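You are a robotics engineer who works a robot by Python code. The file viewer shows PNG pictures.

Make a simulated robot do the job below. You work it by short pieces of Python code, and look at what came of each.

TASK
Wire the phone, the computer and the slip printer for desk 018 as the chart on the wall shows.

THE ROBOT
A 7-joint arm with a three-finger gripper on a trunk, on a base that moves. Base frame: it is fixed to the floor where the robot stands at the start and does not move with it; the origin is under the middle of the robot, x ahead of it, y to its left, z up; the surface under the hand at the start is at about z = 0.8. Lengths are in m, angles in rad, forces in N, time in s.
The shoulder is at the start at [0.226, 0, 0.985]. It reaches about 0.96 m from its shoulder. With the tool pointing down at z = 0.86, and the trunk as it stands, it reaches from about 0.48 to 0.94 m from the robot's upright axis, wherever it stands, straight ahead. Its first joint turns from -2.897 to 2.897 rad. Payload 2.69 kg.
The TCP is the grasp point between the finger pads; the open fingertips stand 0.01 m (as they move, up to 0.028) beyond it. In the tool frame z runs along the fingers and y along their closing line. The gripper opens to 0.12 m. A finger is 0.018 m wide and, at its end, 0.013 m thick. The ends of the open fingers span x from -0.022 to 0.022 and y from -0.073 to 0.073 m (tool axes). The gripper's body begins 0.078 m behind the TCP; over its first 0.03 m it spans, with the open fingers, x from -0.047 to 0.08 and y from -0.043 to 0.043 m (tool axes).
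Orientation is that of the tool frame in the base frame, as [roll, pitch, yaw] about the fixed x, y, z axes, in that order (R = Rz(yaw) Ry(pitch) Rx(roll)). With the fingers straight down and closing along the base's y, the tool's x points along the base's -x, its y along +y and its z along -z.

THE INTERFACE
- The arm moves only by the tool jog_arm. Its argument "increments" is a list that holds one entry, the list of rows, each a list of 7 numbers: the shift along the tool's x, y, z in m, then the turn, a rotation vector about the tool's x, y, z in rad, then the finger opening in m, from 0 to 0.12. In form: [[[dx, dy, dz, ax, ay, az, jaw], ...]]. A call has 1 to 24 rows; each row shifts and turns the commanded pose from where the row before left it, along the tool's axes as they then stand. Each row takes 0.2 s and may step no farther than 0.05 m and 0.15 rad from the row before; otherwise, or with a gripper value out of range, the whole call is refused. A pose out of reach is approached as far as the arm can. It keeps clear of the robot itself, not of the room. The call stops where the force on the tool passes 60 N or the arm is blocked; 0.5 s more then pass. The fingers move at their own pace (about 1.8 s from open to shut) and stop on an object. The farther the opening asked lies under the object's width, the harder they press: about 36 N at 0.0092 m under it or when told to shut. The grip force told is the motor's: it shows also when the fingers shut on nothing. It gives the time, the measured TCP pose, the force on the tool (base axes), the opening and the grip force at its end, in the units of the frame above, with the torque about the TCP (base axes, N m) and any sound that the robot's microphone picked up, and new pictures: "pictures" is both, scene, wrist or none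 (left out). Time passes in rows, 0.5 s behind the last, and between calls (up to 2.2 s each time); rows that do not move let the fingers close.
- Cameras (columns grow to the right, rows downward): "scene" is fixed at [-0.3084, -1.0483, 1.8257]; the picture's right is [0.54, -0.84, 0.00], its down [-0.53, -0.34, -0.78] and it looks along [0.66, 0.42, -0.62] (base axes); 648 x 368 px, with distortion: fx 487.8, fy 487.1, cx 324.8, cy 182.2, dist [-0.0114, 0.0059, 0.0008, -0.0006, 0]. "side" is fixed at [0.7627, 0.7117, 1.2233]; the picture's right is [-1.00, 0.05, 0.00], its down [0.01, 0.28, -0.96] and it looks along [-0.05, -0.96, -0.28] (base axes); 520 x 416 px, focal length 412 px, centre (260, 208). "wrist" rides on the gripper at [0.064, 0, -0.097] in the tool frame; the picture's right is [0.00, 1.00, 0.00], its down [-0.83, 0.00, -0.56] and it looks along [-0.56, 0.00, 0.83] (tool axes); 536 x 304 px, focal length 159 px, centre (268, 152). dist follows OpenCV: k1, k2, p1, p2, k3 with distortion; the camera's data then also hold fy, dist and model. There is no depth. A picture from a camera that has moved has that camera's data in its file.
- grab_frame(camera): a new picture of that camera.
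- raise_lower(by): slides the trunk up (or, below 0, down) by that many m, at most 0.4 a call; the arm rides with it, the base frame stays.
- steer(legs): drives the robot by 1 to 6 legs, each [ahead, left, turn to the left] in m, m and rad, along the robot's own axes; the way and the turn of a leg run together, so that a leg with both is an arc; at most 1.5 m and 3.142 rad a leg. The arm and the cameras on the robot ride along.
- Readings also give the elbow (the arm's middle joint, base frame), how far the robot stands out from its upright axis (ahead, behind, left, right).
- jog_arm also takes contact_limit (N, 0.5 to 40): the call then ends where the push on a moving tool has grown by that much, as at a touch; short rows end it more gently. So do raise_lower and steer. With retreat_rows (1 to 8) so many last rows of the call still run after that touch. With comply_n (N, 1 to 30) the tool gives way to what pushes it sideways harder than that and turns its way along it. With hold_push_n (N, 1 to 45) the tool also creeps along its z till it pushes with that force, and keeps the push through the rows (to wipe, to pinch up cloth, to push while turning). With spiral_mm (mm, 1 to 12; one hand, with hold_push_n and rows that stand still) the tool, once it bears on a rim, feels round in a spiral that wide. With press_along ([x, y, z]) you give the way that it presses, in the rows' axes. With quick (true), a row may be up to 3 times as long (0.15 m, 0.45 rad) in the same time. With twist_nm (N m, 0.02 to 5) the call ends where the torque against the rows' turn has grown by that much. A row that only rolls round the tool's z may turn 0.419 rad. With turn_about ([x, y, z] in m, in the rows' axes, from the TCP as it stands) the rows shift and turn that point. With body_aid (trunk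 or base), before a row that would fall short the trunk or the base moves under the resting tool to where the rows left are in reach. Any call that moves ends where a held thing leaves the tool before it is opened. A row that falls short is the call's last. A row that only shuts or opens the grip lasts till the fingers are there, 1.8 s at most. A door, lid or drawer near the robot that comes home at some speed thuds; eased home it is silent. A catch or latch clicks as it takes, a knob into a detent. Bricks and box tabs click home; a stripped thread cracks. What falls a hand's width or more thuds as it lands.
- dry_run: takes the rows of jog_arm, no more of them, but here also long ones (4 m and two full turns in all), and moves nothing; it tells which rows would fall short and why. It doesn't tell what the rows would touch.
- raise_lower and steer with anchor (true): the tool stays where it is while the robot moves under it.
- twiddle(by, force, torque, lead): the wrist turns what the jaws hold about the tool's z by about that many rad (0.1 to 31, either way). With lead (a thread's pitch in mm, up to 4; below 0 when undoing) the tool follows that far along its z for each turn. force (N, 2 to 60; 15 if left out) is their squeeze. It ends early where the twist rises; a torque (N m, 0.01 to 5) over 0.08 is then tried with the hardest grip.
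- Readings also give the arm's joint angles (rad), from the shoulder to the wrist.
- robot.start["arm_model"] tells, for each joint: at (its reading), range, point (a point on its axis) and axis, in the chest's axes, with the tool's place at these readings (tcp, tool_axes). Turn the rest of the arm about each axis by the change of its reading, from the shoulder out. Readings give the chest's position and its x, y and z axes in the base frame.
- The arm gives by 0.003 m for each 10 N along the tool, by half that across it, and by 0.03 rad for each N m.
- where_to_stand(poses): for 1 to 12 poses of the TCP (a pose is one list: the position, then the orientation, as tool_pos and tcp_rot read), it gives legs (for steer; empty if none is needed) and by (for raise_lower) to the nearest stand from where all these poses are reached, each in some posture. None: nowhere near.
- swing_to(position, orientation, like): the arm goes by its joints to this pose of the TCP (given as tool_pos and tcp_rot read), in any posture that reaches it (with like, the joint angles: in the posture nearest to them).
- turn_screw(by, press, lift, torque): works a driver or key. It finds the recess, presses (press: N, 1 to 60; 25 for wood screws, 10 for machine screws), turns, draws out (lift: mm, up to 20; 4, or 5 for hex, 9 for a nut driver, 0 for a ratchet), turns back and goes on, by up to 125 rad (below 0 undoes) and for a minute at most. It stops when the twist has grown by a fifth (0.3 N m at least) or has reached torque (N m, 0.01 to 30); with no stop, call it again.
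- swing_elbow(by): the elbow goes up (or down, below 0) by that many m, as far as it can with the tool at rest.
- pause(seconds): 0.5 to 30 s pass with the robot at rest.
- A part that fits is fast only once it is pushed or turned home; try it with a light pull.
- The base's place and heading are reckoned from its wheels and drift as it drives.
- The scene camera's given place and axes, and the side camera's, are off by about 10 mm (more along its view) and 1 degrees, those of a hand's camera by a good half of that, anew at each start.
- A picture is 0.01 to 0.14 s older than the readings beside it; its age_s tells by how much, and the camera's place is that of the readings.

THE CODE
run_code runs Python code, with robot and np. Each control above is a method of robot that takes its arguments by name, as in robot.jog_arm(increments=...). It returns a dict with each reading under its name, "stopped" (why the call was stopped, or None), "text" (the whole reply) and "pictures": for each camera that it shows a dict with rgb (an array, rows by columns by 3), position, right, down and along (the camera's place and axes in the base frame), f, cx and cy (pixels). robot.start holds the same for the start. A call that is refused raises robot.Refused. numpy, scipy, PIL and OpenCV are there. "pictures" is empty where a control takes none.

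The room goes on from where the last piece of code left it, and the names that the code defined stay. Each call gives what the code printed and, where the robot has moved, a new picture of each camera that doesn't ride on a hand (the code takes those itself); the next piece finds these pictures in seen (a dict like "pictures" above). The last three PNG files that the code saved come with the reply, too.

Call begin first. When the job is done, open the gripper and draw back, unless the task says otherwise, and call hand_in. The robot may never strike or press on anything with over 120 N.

Request:
begin()

```text
The code runs in /workdir/runs/start0.
t: 0.0
tool_pos: [0.3933, -0.2677, 1.0904]
tcp_rot: [-3.141, 0.001, -3.141]
wrist_force: [0.1, -0.1, -0.5]
wrist_torque: [-0.03, -0.01, -0.01]
width: 0.1199
finger_force: 0.1
joint angles: [-0.133, 2.005, 0.846, 1.944, 0.84, 1.99, 1.002]
elbow: [0.5434, 0.0156, 1.1592]
trunk travel left (down, up): [-0.562, 0.051]
robot x, y, heading: [0.0013, -0.0022, 0.001]
stands out: [0.621, 0.306, 0.306, 0.349]
chest position: [0.1283, -0.0001, 0.9852]
chest axes: [[1.0, 0.0, 0.0], [0.0, 1.0, 0.0], [0.0, 0.0, 1.0]]
at 0 s; pictures: scene, side
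```

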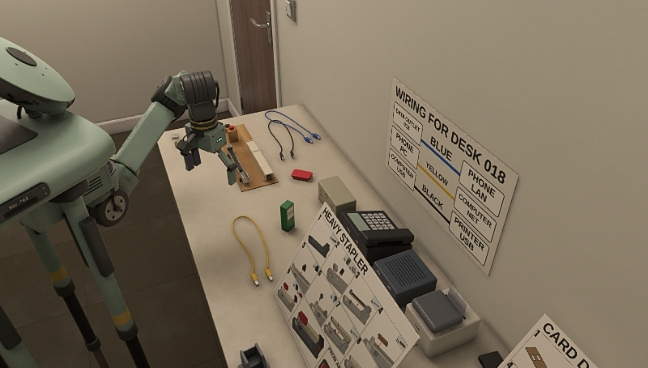

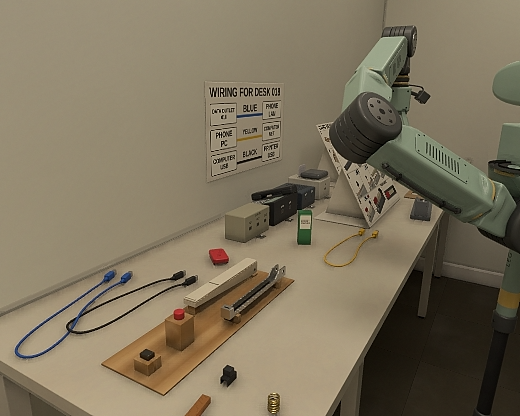

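```python
from PIL import Image
import cv2, time
print(robot.start.keys())
print(robot.start['arm_model'])
def save(im,name,s=1,crop=None):
    a=im['rgb'] if isinstance(im,dict) else im
    if crop: a=a[crop[1]:crop[3],crop[0]:crop[2]]
    a=cv2.resize(np.ascontiguousarray(a),None,fx=s,fy=s,interpolation=cv2.INTER_CUBIC)
    Image.fromarray(a).save(name)
P=robot.start['pictures']
print(P.keys())
r=robot.grab_frame(camera='wrist')
print(r['text'])
w=r['pictures']['wrist']
print({k:v for k,v in w.items() if k!='rgb'})
save(w,'w.png',2)
save(P['scene'],'sc.png',4,(220,60,540,368))
save(P['side'],'sd.png',4,(170,70,450,290))
```

```text
dict_keys(['stopped', 'text', 't', 'tool_pos', 'tcp_rot', 'wrist_force', 'wrist_torque', 'width', 'finger_force', 'joint angles', 'elbow', 'trunk travel left (down, up)', 'robot x, y, heading', 'stands out', 'chest position', 'chest axes', 'pictures', 'arm_model'])
{'at': [-0.13299, 2.00469, 0.84718, 1.94412, 0.83898, 1.9888, 1.00217], 'range': [[-2.86234, 2.86234], [-1.15192, 2.16421], [-2.56563, 2.56563], [0.03491, 2.56563], [-2.86234, 2.86234], [-2.00713, 2.00713], [-3.00197, 3.00197]], 'point': [[0.1, 0.0, 0.1], [0.1, 0.0, 0.0], [0.1971, 0.013, 0.0454], [0.4175, 0.0158, 0.1725], [0.3881, -0.079, 0.2409], [0.2675, -0.2674, 0.3403], [0.2675, -0.2674, 0.2703]], 'axis': [[0.0, 0.0, -1.0], [0.1326, -0.9912, 0.0], [0.8993, 0.1203, 0.4204], [0.4001, -0.6145, -0.68], [-0.4924, -0.7698, 0.406], [0.8424, -0.5389, -0.0001], [-0.0002, 0.0, -1.0]], 'slides': [False, False, False, False, False, False, False], 'tcp': [0.2675, -0.2674, 0.1049], 'tool_axes': [[-1.0, 0.0004, 0.0002], [0.0004, 1.0, 0.0], [-0.0002, 0.0, -1.0]]}
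dict_keys(['scene', 'wrist', 'side'])
taken
{'position': array([ 0.3287, -0.2677,  1.1881]), 'right': array([-0.0047,  1.    ,  0.001 ]), 'down': array([0.8314, 0.0033, 0.5557]), 'along': array([ 0.5557,  0.0034, -0.8314]), 'f': 158.9, 'cx': 268.0, 'cy': 152.0, 'age_s': 0.106}
at 0 s; pictures: w.png, sc.png, sd.png
```

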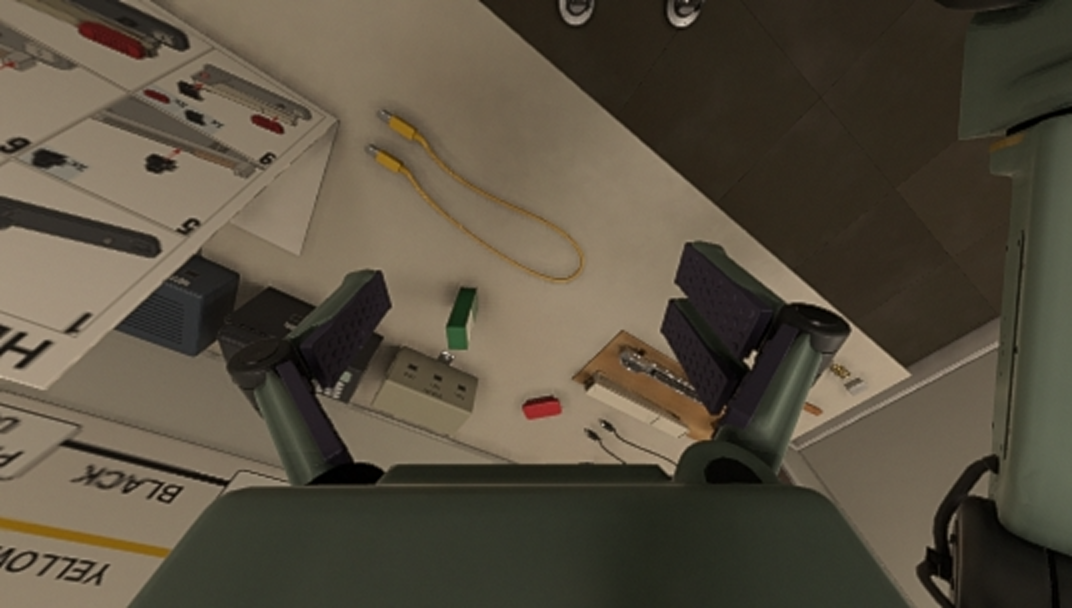

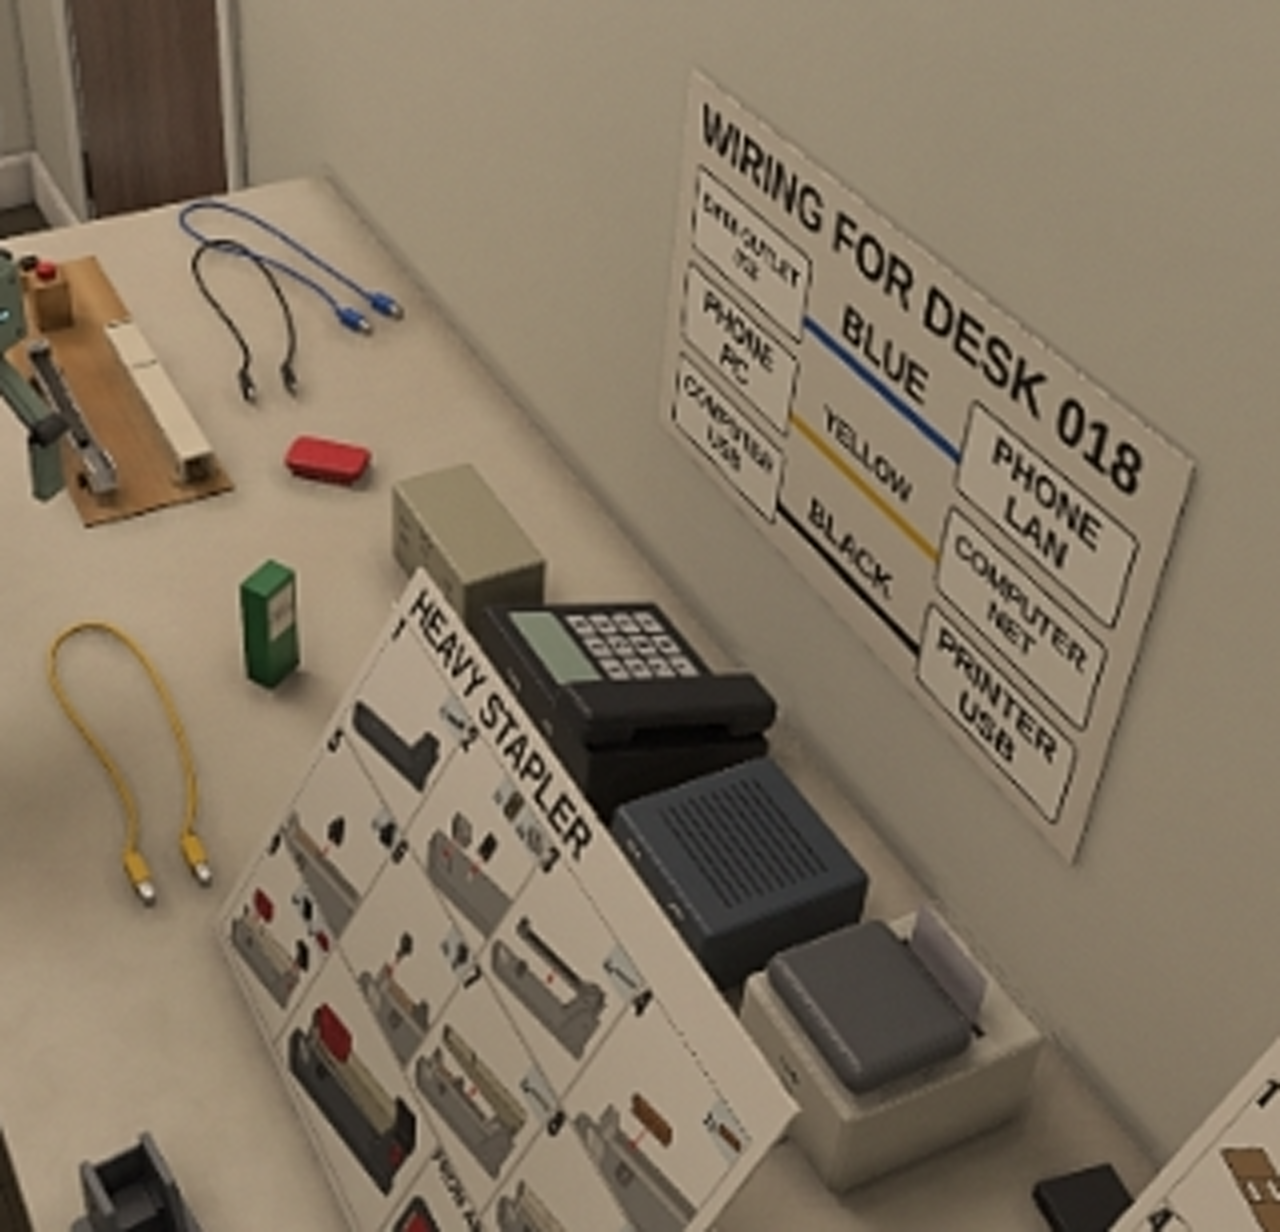

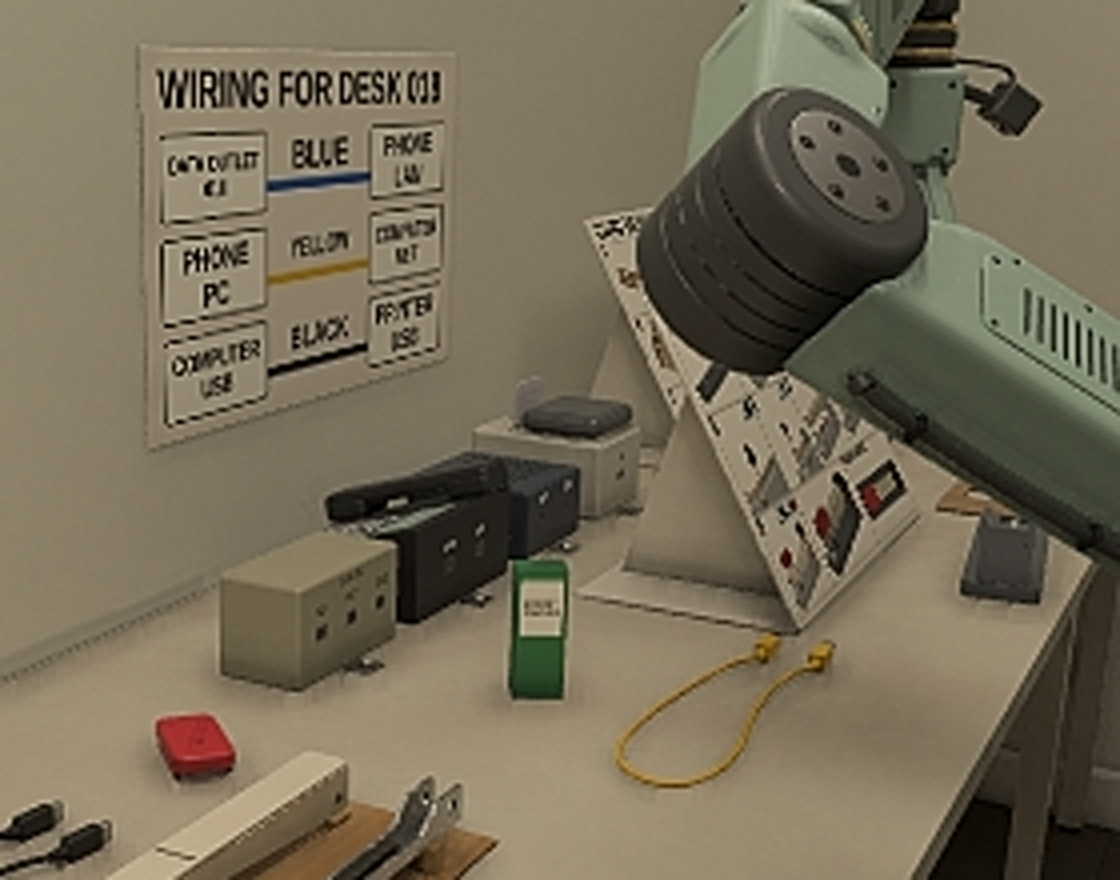

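```python
from scipy.spatial.transform import Rotation as Rot
np.set_printoptions(precision=4,suppress=True,linewidth=160)
def ray(c,u,v):
    x=(u-c['cx'])/c['f']; y=(v-c['cy'])/c.get('fy',c['f'])
    if 'dist' in c:
        K=np.array([[c['f'],0,c['cx']],[0,c.get('fy',c['f']),c['cy']],[0,0,1]])
        x,y=cv2.undistortPoints(np.array([[[u,v]]],float),K,np.array(c['dist'],float))[0,0]
    d=np.array(c['right'])*x+np.array(c['down'])*y+np.array(c['along'])
    return np.array(c['position'],float),d/np.linalg.norm(d)
def onz(c,u,v,z=0.8):
    o,d=ray(c,u,v); return o+d*(z-o[2])/d[2]
def tri(obs):
    A=np.zeros((3,3));b=np.zeros(3);rs=[]
    for c,u,v in obs:
        o,d=ray(c,u,v);M=np.eye(3)-np.outer(d,d);A+=M;b+=M@o;rs.append((o,M))
    p=np.linalg.solve(A,b)
    return p,[round(float(np.linalg.norm(M@(p-o))),4) for o,M in rs]
def proj(c,p):
    q=np.array(p)-c['position']
    z=q@c['along']
    return np.array([c['cx']+c['f']*(q@c['right'])/z,c['cy']+c.get('fy',c['f'])*(q@c['down'])/z])
SC=P['scene'];SD=P['side']
print({k:v for k,v in SC.items() if k!='rgb'})
print({k:v for k,v in SD.items() if k!='rgb'})
def sc4(x,y): return (SC,220+x/4,60+y/4)
def sd4(x,y): return (SD,170+x/4,70+y/4)
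def w2(x,y): return (w,x/2,y/2)
print('yellow1',tri([sc4(148,893),sd4(830,650),w2(385,113)]))
print('yellow2',tri([sc4(203,875),sd4(775,640),w2(372,148)]))
print('red',tri([sc4(328,452),sd4(195,738),w2(542,408)]))
print('green top',tri([sc4(268,578),sd4(540,566),w2(458,335)]))
print('outlet top front left',tri([sc4(392,484),sd4(298,594)]))
print('outlet top front right',tri([sc4(468,586),sd4(396,545)]))
print('outlet top back left',tri([sc4(470,463),sd4(220,578)]))
print('stand top left',tri([sc4(420,568),sd4(688,398)]),tri([sc4(420,568),sd4(584,218)]))
print('stand bottom left',tri([sc4(216,918),sd4(800,632),w2(338,120)]))
print('chart TL',tri([sc4(695,68),sd4(138,45)]))
print('chart TR',tri([sc4(1195,460),sd4(457,52)]))
print('chart BL',tri([sc4(660,425),sd4(148,450)]))
print('chart BR',tri([sc4(1075,862),sd4(450,370)]))
for n,p in dict(e1=(480,0),e2=(910,375),st1=(338,120),st2=(300,255),st3=(228,222)).items(): print(n,onz(*w2(*p)))
for n,p in dict(blue1=(365,327),blue2=(398,313),blk1=(250,400),blk2=(292,390),corner=(325,178),prn=(840,1190),prn2=(1030,1100),stbr=(0,0)).items(): print(n,onz(*sc4(*p)))
```

```text
{'position': array([-0.3084, -1.0483,  1.8257]), 'right': array([ 0.5379, -0.843 ,  0.    ]), 'down': array([-0.5251, -0.335 , -0.7823]), 'along': array([ 0.6595,  0.4208, -0.6229]), 'f': 487.8, 'cx': 324.8, 'cy': 182.2, 'fy': 487.1, 'dist': array([-0.0114,  0.0059,  0.0008, -0.0006,  0.    ]), 'model': 'radial', 'age_s': 0.091}
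{'position': array([0.7627, 0.7117, 1.2233]), 'right': array([-0.9987,  0.0513,  0.    ]), 'down': array([ 0.0144,  0.2803, -0.9598]), 'along': array([-0.0493, -0.9585, -0.2807]), 'f': 411.6, 'cx': 260.0, 'cy': 208.0, 'age_s': 0.102}
yellow1 (array([ 0.3397, -0.4314,  0.7946]), [0.0203, 0.0151, 0.0094])
yellow2 (array([ 0.3737, -0.4536,  0.7951]), [0.0218, 0.0162, 0.0088])
red (array([ 0.8047, -0.2561,  0.8066]), [0.023, 0.0172, 0.0066])
green top (array([ 0.5709, -0.3656,  0.8832]), [0.0221, 0.0168, 0.0075])
outlet top front left (array([ 0.7344, -0.3711,  0.8622]), [0.0207, 0.0207])
outlet top front right (array([ 0.6583, -0.4892,  0.8635]), [0.0196, 0.0196])
outlet top back left (array([ 0.7905, -0.4091,  0.8628]), [0.0199, 0.0199])
stand top left (array([ 0.4661, -0.5336,  0.9957]), [0.0264, 0.0264]) (array([ 0.4833, -0.577 ,  1.0822]), [0.049, 0.049])
stand bottom left (array([ 0.3471, -0.483 ,  0.7926]), [0.0191, 0.0137, 0.0083])
chart TL (array([ 0.8512, -0.5404,  1.2257]), [0.0172, 0.0172])
chart TR (array([ 0.5743, -0.9599,  1.2298]), [0.0132, 0.0132])
chart BL (array([ 0.8491, -0.5467,  0.9231]), [0.0218, 0.0218])
chart BR (array([ 0.5752, -0.9645,  0.9188]), [0.0113, 0.0113])
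e1 [ 0.2607 -0.3178  0.8   ]
e2 [0.7332 0.3814 0.8   ]
st1 [ 0.3547 -0.4768  0.8   ]
st2 [ 0.5109 -0.5805  0.8   ]
st3 [ 0.4662 -0.6522  0.8   ]
blue1 [ 0.9568 -0.1805  0.8   ]
blue2 [ 0.9936 -0.1936  0.8   ]
blk1 [ 0.8039 -0.1589  0.8   ]
blk2 [ 0.8366 -0.1817  0.8   ]
corner [1.169  0.0123 0.8   ]
prn [ 0.3566 -0.9146  0.8   ]
prn2 [ 0.4748 -0.988   0.8   ]
stbr [1.3175 0.6029 0.8   ]
at 0 s; pictures: none, as the robot has not moved
```

```python
print(onz(w,575/2,5/2,0.05),onz(w,683/2,10/2,0.05))
r=robot.steer(legs=[[0,0,-0.593]])
print(r['text'])
w=robot.grab_frame(camera='wrist')['pictures']['wrist']
save(w,'w.png',2)
```

```text
[ 0.1378 -0.1643  0.05  ] [0.1463 0.124  0.05  ]
t: 2.1
tool_pos: [0.1851, -0.4369, 1.0903]
tcp_rot: [3.14, -0.001, 2.566]
wrist_force: [0.0, -0.5, 0.1]
wrist_torque: [-0.04, -0.02, -0.01]
width: 0.1199
finger_force: 0.1
joint angles: [-0.133, 2.005, 0.848, 1.944, 0.84, 1.99, 1.002]
elbow: [0.4626, -0.2815, 1.158]
trunk travel left (down, up): [-0.562, 0.051]
robot x, y, heading: [0.0006, -0.002, -0.577]
stands out: [0.621, 0.306, 0.306, 0.349]
chest position: [0.106, -0.0693, 0.9861]
chest axes: [[0.8386, -0.5448, 0.0], [0.5448, 0.8386, -0.0001], [0.0001, 0.0001, 1.0]]
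at 2 s; pictures: scene, side, w.png
```

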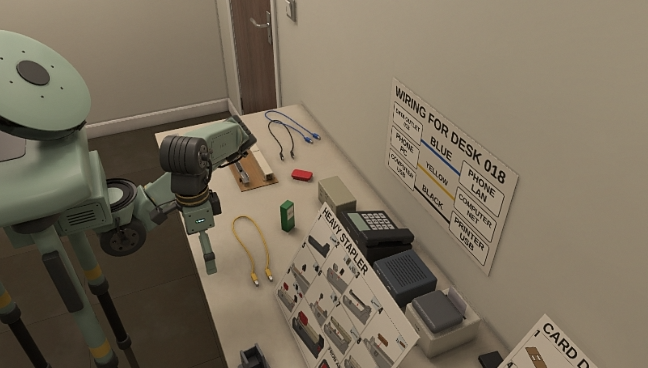

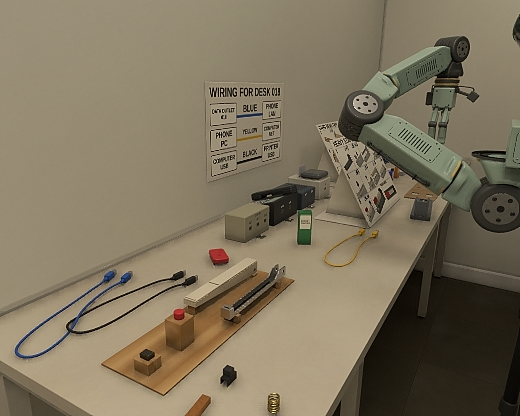

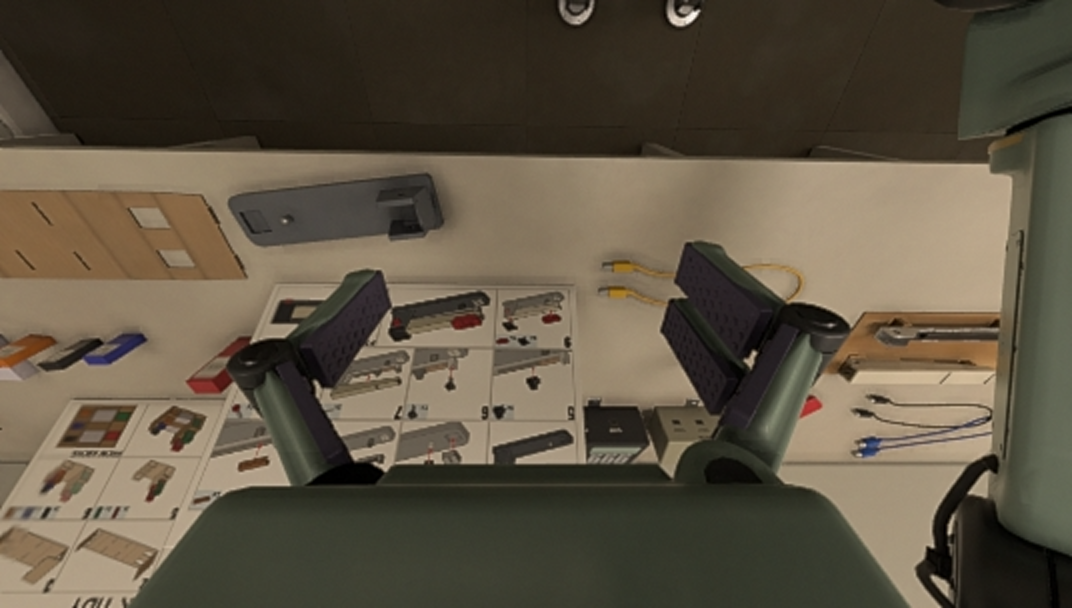

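```python
PSI=-0.593
TF={'psi':PSI,'o':np.zeros(3)}
def RT(): return Rot.from_euler('z',TF['psi']).as_matrix()
def toT(p): return RT().T@(np.array(p,float)-TF['o'])
def toB(p): return RT()@np.array(p,float)+TF['o']
LAST={'r':r}
def upd(r):
    if 'tool_pos' in r: LAST['r']=r
    return r
def poseB(r=None):
    r=r or LAST['r']; return np.array(r['tool_pos'],float),Rot.from_euler('xyz',r['tcp_rot']).as_matrix()
def pose(r=None):
    p,R=poseB(r); return toT(p),RT().T@R
R0=np.diag([-1.,1,-1])
def Rd(yaw=0,pitch=0,roll=0):
    # degrees; pitch>0: fingers point towards +a (wall) ; roll>0: fingers point to +b ; yaw about vertical
    return Rot.from_euler('z',yaw,degrees=True).as_matrix()@Rot.from_euler('x',roll,degrees=True).as_matrix()@Rot.from_euler('y',-pitch,degrees=True).as_matrix()@R0
def ypr(R):
    e=Rot.from_matrix(R@R0.T).as_euler('ZXY',degrees=True); return np.array([e[0],-e[2],e[1]])
JAW={'w':0.12}
def mkrows(p0,Ra,p1,Rb,jaw,step=0.03,astep=0.1,n=None):
    rv=Rot.from_matrix(Ra.T@Rb).as_rotvec()
    if n is None: n=max(1,int(np.ceil(max(np.linalg.norm(p1-p0)/step,np.linalg.norm(rv)/astep))))
    rows=[];R=Ra.copy()
    for i in range(n):
        d=R.T@((p1-p0)/n); rows.append([float(x) for x in d]+[float(x) for x in rv/n]+[float(jaw)])
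        R=R@Rot.from_rotvec(rv/n).as_matrix()
    return rows
def show(r=None):
    r=r or LAST['r'];p,R=pose(r)
    print('t',r['t'],'T',p,'ypr',ypr(R).round(1),'F',(RT().T@np.array(r['wrist_force'])).round(1),'w',r['width'],r['finger_force'],'elb',toT(r['elbow']).round(3),'q',np.array(r['joint angles']).round(2),'STOP' if r['stopped'] else '',r['stopped'] or '')
    for l in r['text'].split('\n'):
        if any(k in l.lower() for k in ['sound','click','thud','heard','short']): print('   >>',l)
def jog(rows,**k):
    r=upd(robot.jog_arm(increments=[rows],**k)); return r
def move(p=None,R=None,jaw=None,step=0.03,astep=0.1,quiet=False,**k):
    p0,Ra=pose()
    p1=p0 if p is None else np.array(p,float); Rb=Ra if R is None else R
    if jaw is not None: JAW['w']=jaw
    rows=mkrows(p0,Ra,p1,Rb,JAW['w'],step,astep)
    for i in range(0,len(rows),24):
        r=jog(rows[i:i+24],**k)
        if r['stopped']: break
    if not quiet or r['stopped']: show(r)
    return r
def dry(p,R):
    p0,Ra=pose()
    r=robot.dry_run(increments=[mkrows(p0,Ra,np.array(p,float),R,JAW['w'],0.05,0.15,n=12)]); print(r['text']); return r
def camT(c):
    c=dict(c); c['position']=toT(c['position'])
    for k in ('right','down','along'): c[k]=RT().T@np.array(c[k])
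    return c
IM={}
def snap(name,s=2,flip=True):
    c=camT(robot.grab_frame(camera='wrist')['pictures']['wrist']); c['pose']=pose(); IM[name]=c
    if s:
        a=c['rgb'][::-1,::-1] if flip else c['rgb']
        save(a,name+'.png',s)
    return c
AM=robot.start['arm_model']
def fk(q,r=None):
    r=r or LAST['r']
    T=np.eye(4);pts=[]
    for i in range(7):
        a=np.array(AM['axis'][i]);a=a/np.linalg.norm(a);p=np.array(AM['point'][i])
        pts.append((T@np.r_[p,1])[:3])
        Rm=Rot.from_rotvec(a*(q[i]-AM['at'][i])).as_matrix();M=np.eye(4);M[:3,:3]=Rm;M[:3,3]=p-Rm@p
        T=T@M
    tcp=(T@np.r_[AM['tcp'],1])[:3];Rt=T[:3,:3]@np.array(AM['tool_axes']).T
    C=np.array(r['chest axes']).T;cp=np.array(r['chest position'])
    return toT(cp+C@tcp),RT().T@C@Rt,[toT(cp+C@x) for x in pts]
print(pose()); print(fk(r['joint angles']))
dry([0.55,0.0,1.09],Rd(0,0))
dry([0.65,0.0,1.05],Rd(0,0))
```

```text
(array([ 0.3977, -0.2589,  1.0903]), array([[-0.9998, -0.0174, -0.001 ],
       [-0.0174,  0.9998,  0.0016],
       [ 0.001 ,  0.0016, -1.    ]]))
(array([ 0.399 , -0.261 ,  1.0909]), array([[-0.9999, -0.0175,  0.0013],
       [-0.0175,  0.9999,  0.0011],
       [-0.0014,  0.0011, -1.    ]]), [array([0.2266, 0.0035, 1.0861]), array([0.2266, 0.0035, 0.9861]), array([0.3235, 0.0181, 1.0315]), array([0.5438, 0.0246, 1.1587]), array([ 0.516 , -0.0707,  1.227 ]), array([ 0.3987, -0.2612,  1.3263]), array([ 0.3988, -0.2612,  1.2563])])
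every row is in reach
every row is in reach
at 2 s; pictures: scene, side
```

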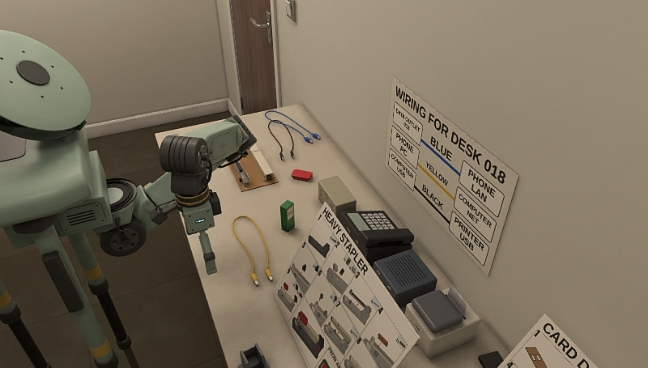

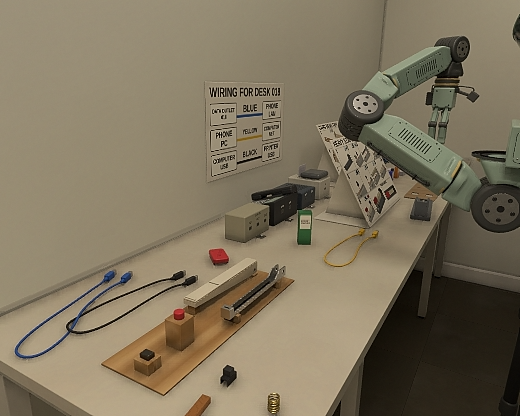

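```python
move([0.55,-0.12,1.09],Rd(0,0)); snap('s1')
move([0.66,0.0,1.05],Rd(0,0)); snap('s2')
```

```text
t 3.9 T [ 0.5512 -0.1209  1.0888] ypr [-0.2  0.  -0.3] F [ 0.3 -0.6 -0.7] w 0.1199 0.1 elb [0.487 0.19  1.15 ] q [-0.69  1.98  0.9   1.86  0.91  2.01  1.69]  
t 5.7 T [0.6582 0.0001 1.0519] ypr [0.3 0.2 0.3] F [-0.6  0.1 -0.6] w 0.1199 0.0 elb [0.44  0.251 1.142] q [-0.94  1.98  1.1   1.7   1.08  1.94  2.2 ]
at 6 s; pictures: scene, side, s1.png, s2.png
```

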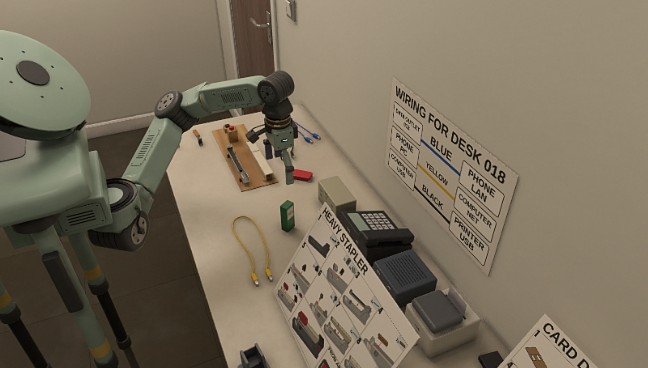

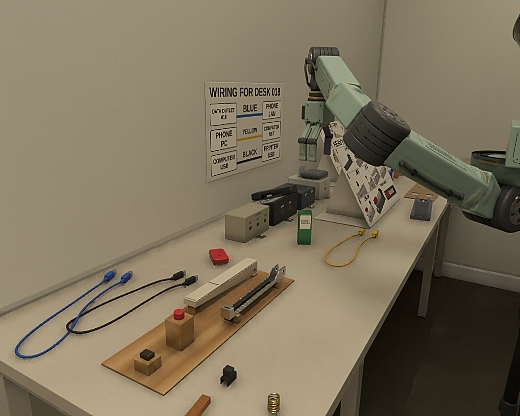

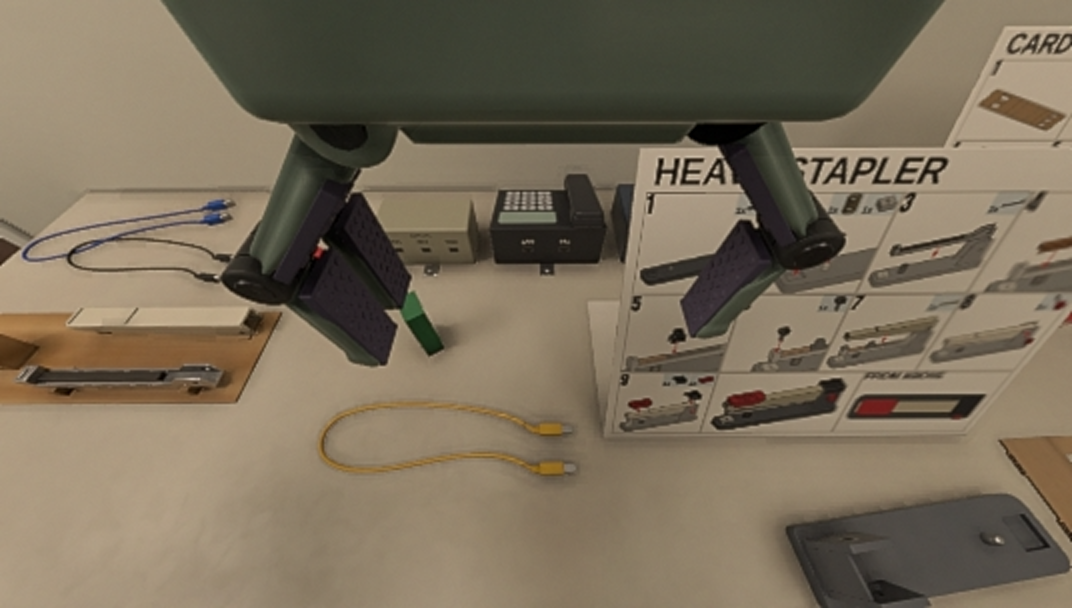

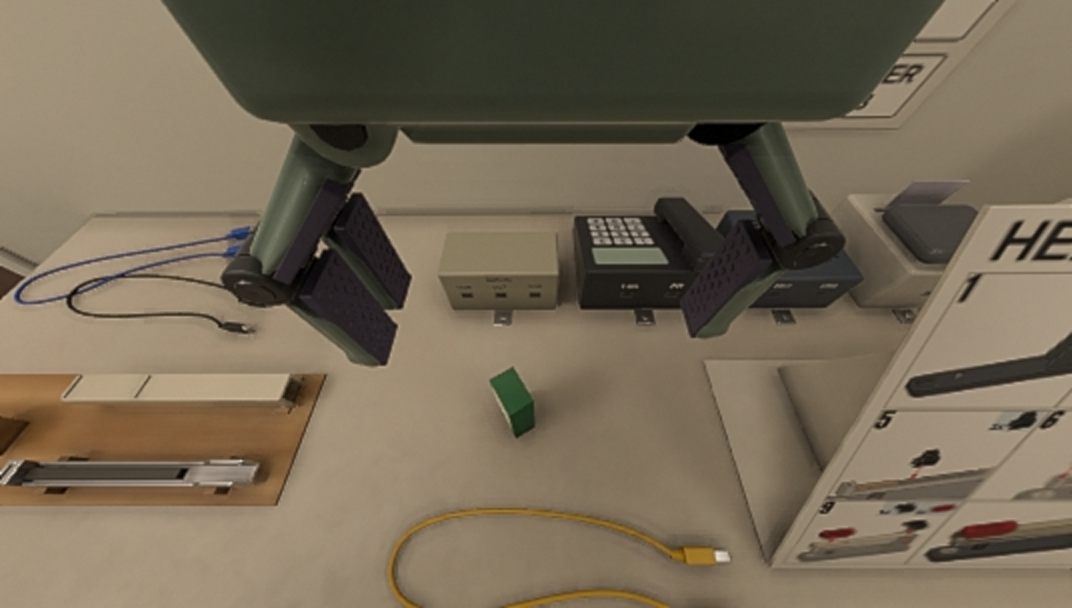

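```python
def F(n,x,y,s=2): return (IM[n],536-x/s,304-y/s)
print('stand BL',tri([F('s1',604,437),F('s2',770,567)]))
print('stand back L',tri([F('s1',586,301),F('s2',704,361)]))
print('stand TL',tri([F('s1',639,148),F('s2',982,205)]))
print('yellow tip',tri([F('s1',573,429),F('s2',731,556)]))
print('outlet BR',tri([F('s1',474,263),F('s2',555,309)]))
print('outlet TR',tri([F('s1',471,227),F('s2',558,274)]))
print('phone BL',tri([F('s1',494,262),F('s2',580,308)]))
print('green bottom',tri([F('s1',430,356),F('s2',517,437)]))
print('jig corner',tri([F('s1',238,402),F('s2',278,504)]))
print('jig corner',tri([F('s1',282,312),F('s2',326,374)]))
print('stand BR',onz(*F('s1',965,435)))
for x,y in [(780,367),(826,468),(843,308),(858,306),(745,308),(95,214),(247,329),(240,232)]: print((x,y),onz(*F('s2',x,y)))
```

```text
stand BL (array([ 0.5608, -0.2008,  0.7977]), [0.0012, 0.0012])
stand back L (array([ 0.7484, -0.1963,  0.8021]), [0.0006, 0.0006])
stand TL (array([ 0.71  , -0.1967,  1.0576]), [0.0006, 0.0006])
yellow tip (array([ 0.5682, -0.165 ,  0.8068]), [0.0004, 0.0004])
outlet BR (array([ 0.822 , -0.0233,  0.8004]), [0.001, 0.001])
outlet TR (array([ 0.8345, -0.0257,  0.8614]), [0.0039, 0.0039])
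phone BL (array([ 0.8216, -0.0557,  0.8034]), [0.0009, 0.0009])
green bottom (array([0.6655, 0.0209, 0.7899]), [0.0007, 0.0007])
jig corner (array([0.6036, 0.2487, 0.7884]), [0.0007, 0.0007])
jig corner (array([0.7338, 0.2493, 0.792 ]), [0.0008, 0.0008])
stand BR [ 0.564  -0.6214  0.8   ]
(780, 367) [ 0.7417 -0.2835  0.8   ]
(826, 468) [ 0.6361 -0.2841  0.8   ]
(843, 308) [ 0.8247 -0.4008  0.8   ]
(858, 306) [ 0.8279 -0.4222  0.8   ]
(745, 308) [ 0.824  -0.2724  0.8   ]
(95, 214) [1.0039 0.7289 0.8   ]
(247, 329) [0.7891 0.3667 0.8   ]
(240, 232) [0.9629 0.4675 0.8   ]
at 6 s; pictures: none, as the robot has not moved
```

```python
move([0.78,0.04,0.96],Rd(0,0)); snap('s3')
print('green top',onz(*F('s2',490,380),0.89),onz(*F('s2',513,367),0.89),onz(*F('s2',533,400),0.89))
move([0.78,0.04,0.90],Rd(0,0)); snap('s4')
```

```text
t 7.4 T [0.7816 0.0394 0.9587] ypr [ 0.  -0.2  0.1] F [0.4 0.3 0.5] w 0.1199 0.2 elb [0.49  0.225 1.089] q [-0.78  1.84  1.33  1.4   1.33  1.85  2.47]  
green top [0.6904 0.0401 0.89  ] [0.7023 0.0212 0.89  ] [0.6736 0.0035 0.89  ]
t 8.2 T [0.7784 0.0397 0.901 ] ypr [-0.3  0.2 -0.3] F [ 0.5  0.7 -0.1] w 0.1199 0.2 elb [0.49  0.242 1.06 ] q [-0.82  1.76  1.38  1.5   1.39  1.76  2.44]
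at 8 s; pictures: scene, side, s3.png, s4.png
```

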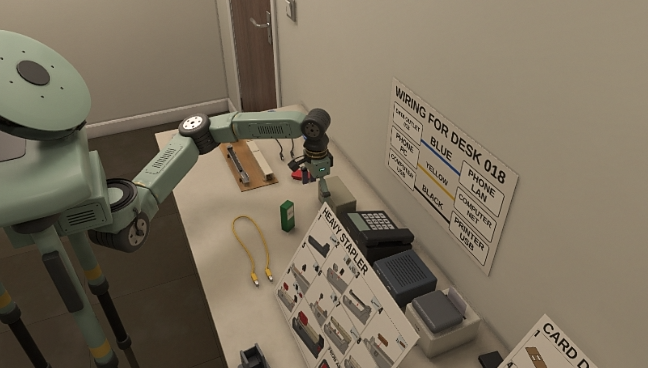

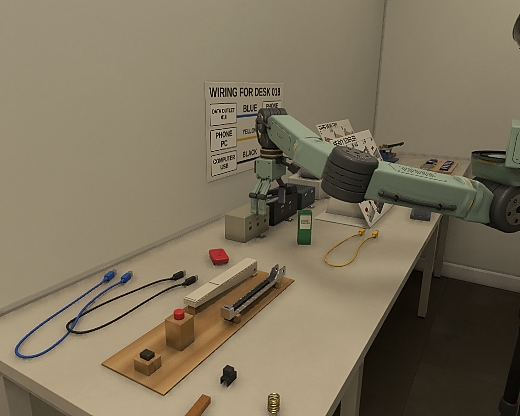

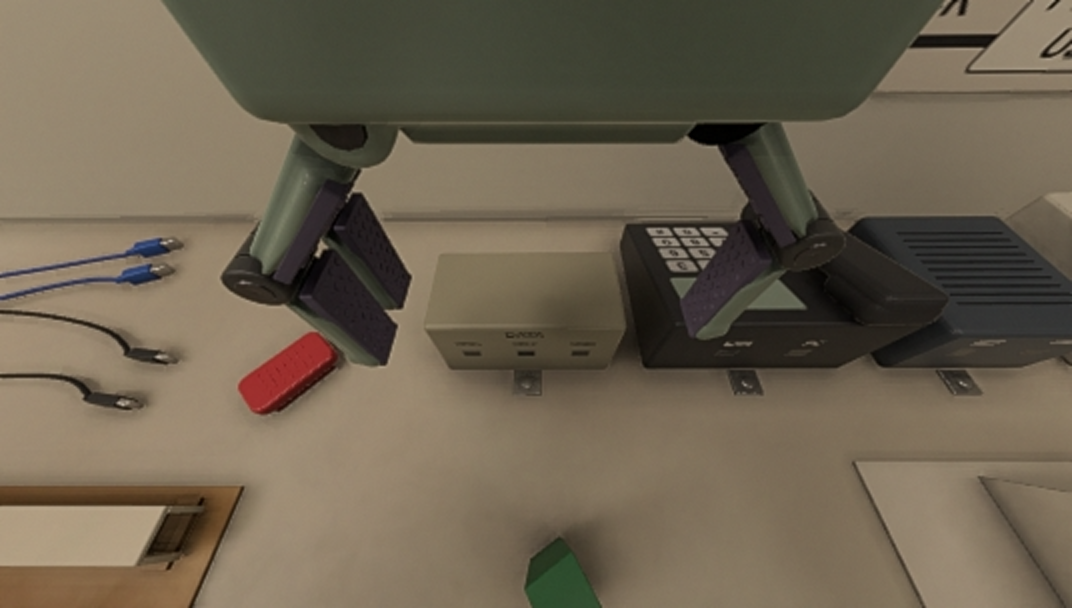

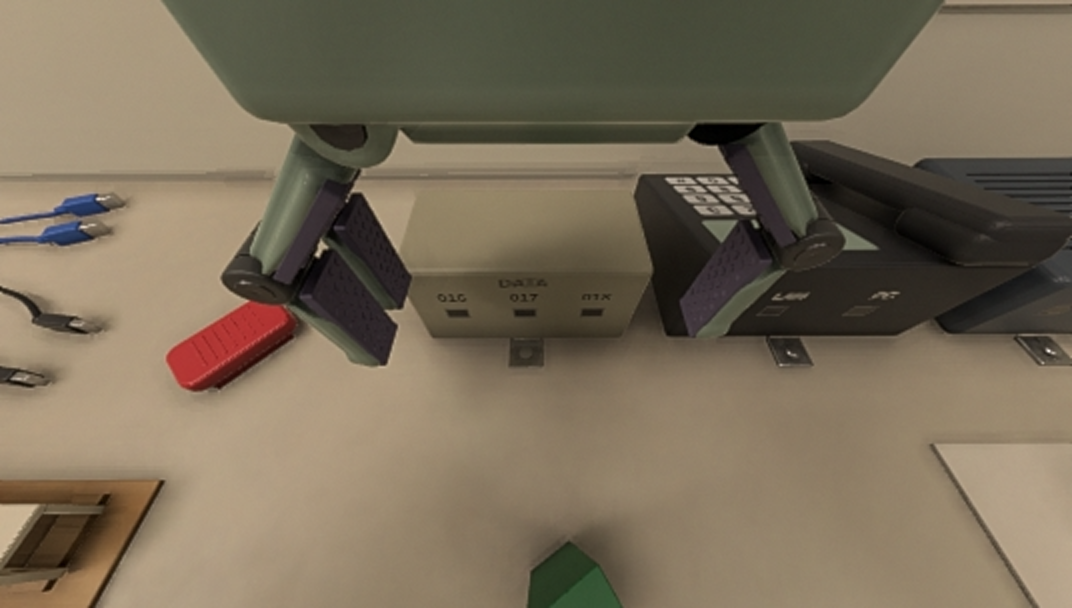

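```python
print('green top far',tri([F('s2',513,367),F('s3',572,553),F('s4',597,567)]))
move([0.775,0.0,0.86],Rd(0,0)); c=snap('s5'); 
save(c['rgb'][::-1,::-1],'z1.png',6,(170,80,370,180))
move([0.775,-0.10,0.86],Rd(0,0)); c=snap('s6')
```

```text
green top far (array([0.7032, 0.0226, 0.8865]), [0.0013, 0.0006, 0.0009])
t 9.1 T [0.7746 0.0003 0.8578] ypr [ 0.4 -0.1  0. ] F [ 0.1  0.3 -0.1] w 0.1199 0.0 elb [0.503 0.23  1.042] q [-0.77  1.72  1.44  1.57  1.42  1.7   2.33]  
t 10.4 T [ 0.7763 -0.1022  0.8617] ypr [-0.1 -0.2  0.2] F [0.2 0.  0.4] w 0.1199 0.0 elb [0.543 0.168 1.046] q [-0.56  1.74  1.46  1.51  1.41  1.7   2.19]
at 10 s; pictures: scene, side, s5.png, z1.png, s6.png
```

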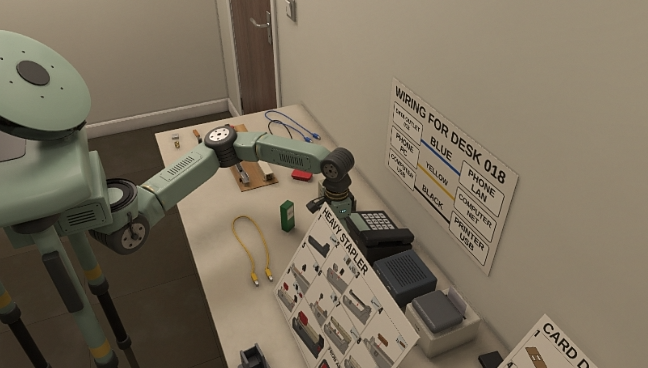

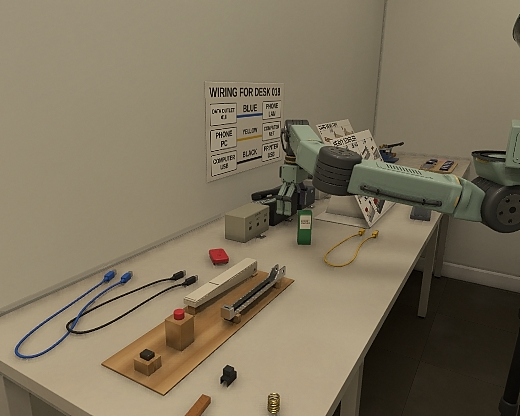

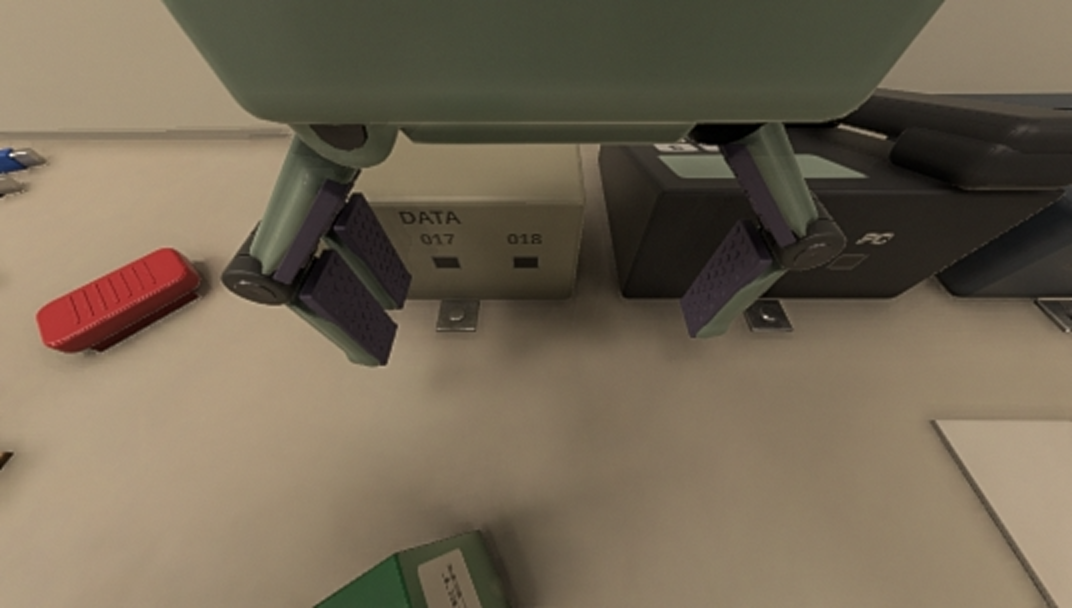

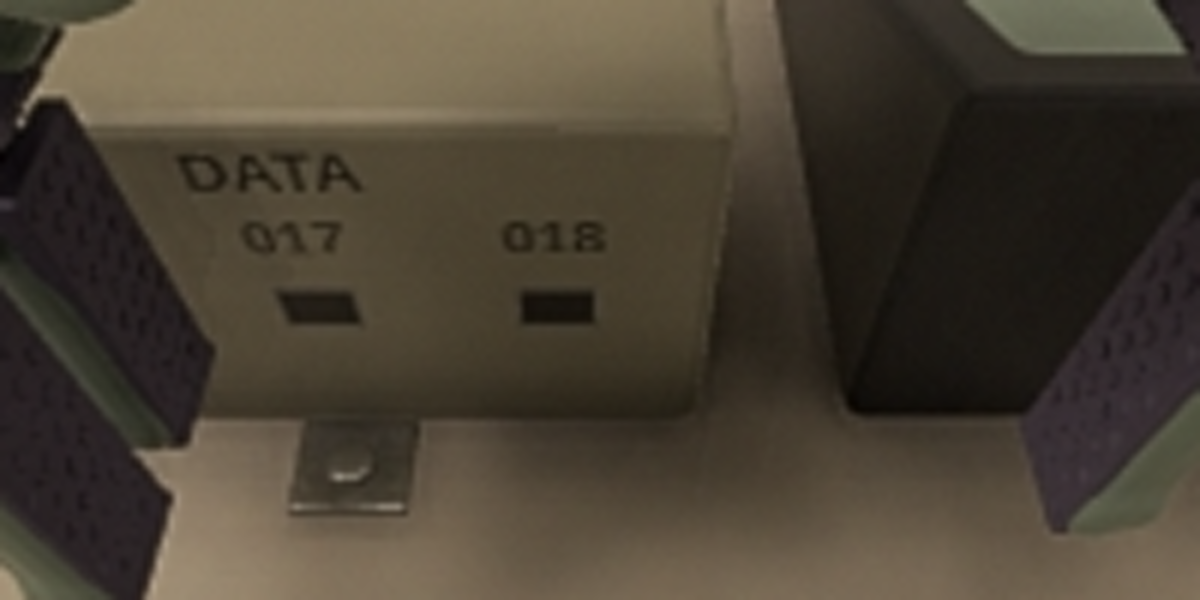

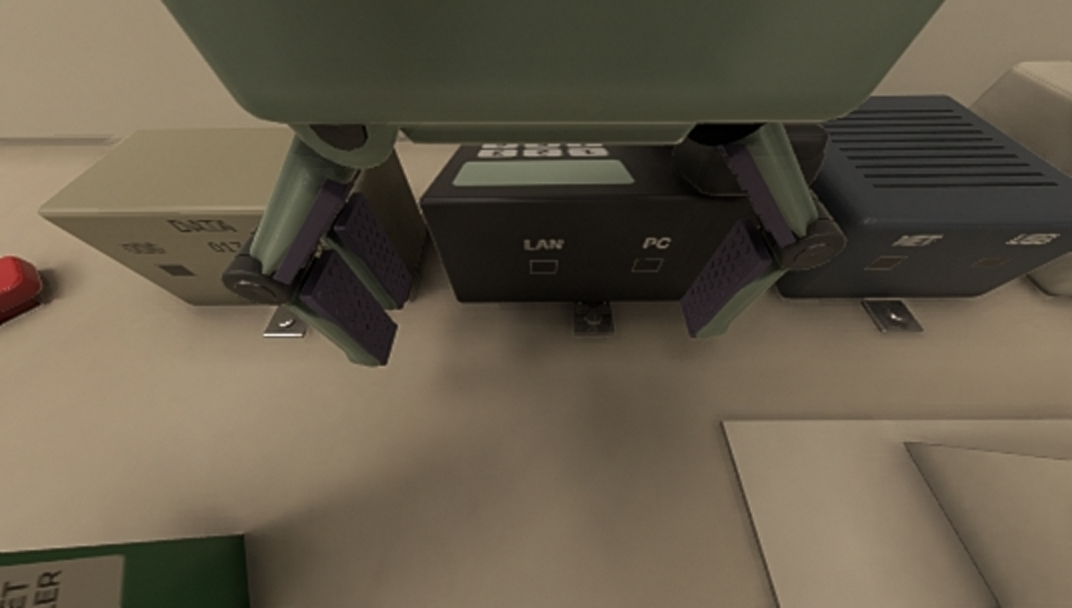

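```python
print(LAST['r']['tool_pos'],LAST['r']['tcp_rot'],LAST['r']['joint angles'])
print(fk(LAST['r']['joint angles'])[0],pose()[0])
def zoom(n,x0,y0,x1,y1,s=8,name='z.png',gain=None):
    a=IM[n]['rgb'][::-1,::-1][y0:y1,x0:x1].astype(float)
    if gain: 
        lo,hi=np.percentile(a,0.5),np.percentile(a,gain); a=(a-lo)/(hi-lo)*255
    save(np.clip(a,0,255).astype(np.uint8),name,s)
zoom('s6',245,110,345,150,12,'z1.png',95)
zoom('s6',420,105,536,150,10,'z2.png',95)
move([0.76,-0.08,0.93],Rd(0,0))
move([0.74,-0.08,0.95],Rd(-70,0)); snap('s7')
```

```text
[0.5866, -0.5186, 0.8617] [3.138, -0.004, 2.547] [-0.557, 1.735, 1.456, 1.51, 1.412, 1.698, 2.189]
[ 0.7768 -0.1042  0.8633] [ 0.7763 -0.1022  0.8617]
t 11.4 T [ 0.7574 -0.0785  0.9292] ypr [-0.3  0.2  0. ] F [0.2 0.6 0.1] w 0.1199 0.1 elb [0.523 0.186 1.078] q [-0.63  1.82  1.36  1.54  1.33  1.78  2.2 ]  
t 13.9 T [ 0.7471 -0.0798  0.9437] ypr [-49.9   0.1  -0. ] F [0.2 0.7 0. ] w 0.1199 0.0 elb [0.539 0.178 1.024] q [-0.57  1.66  1.14  1.55  1.48  2.    3.01]  
   >> out of reach, approached as far as the arm can: row 10 (row 10: joint 6, 7 at its end (1 is at the shoulder); short by 0.001 m and 0.07 rad)
at 14 s; pictures: scene, side, z1.png, z2.png, s7.png
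```

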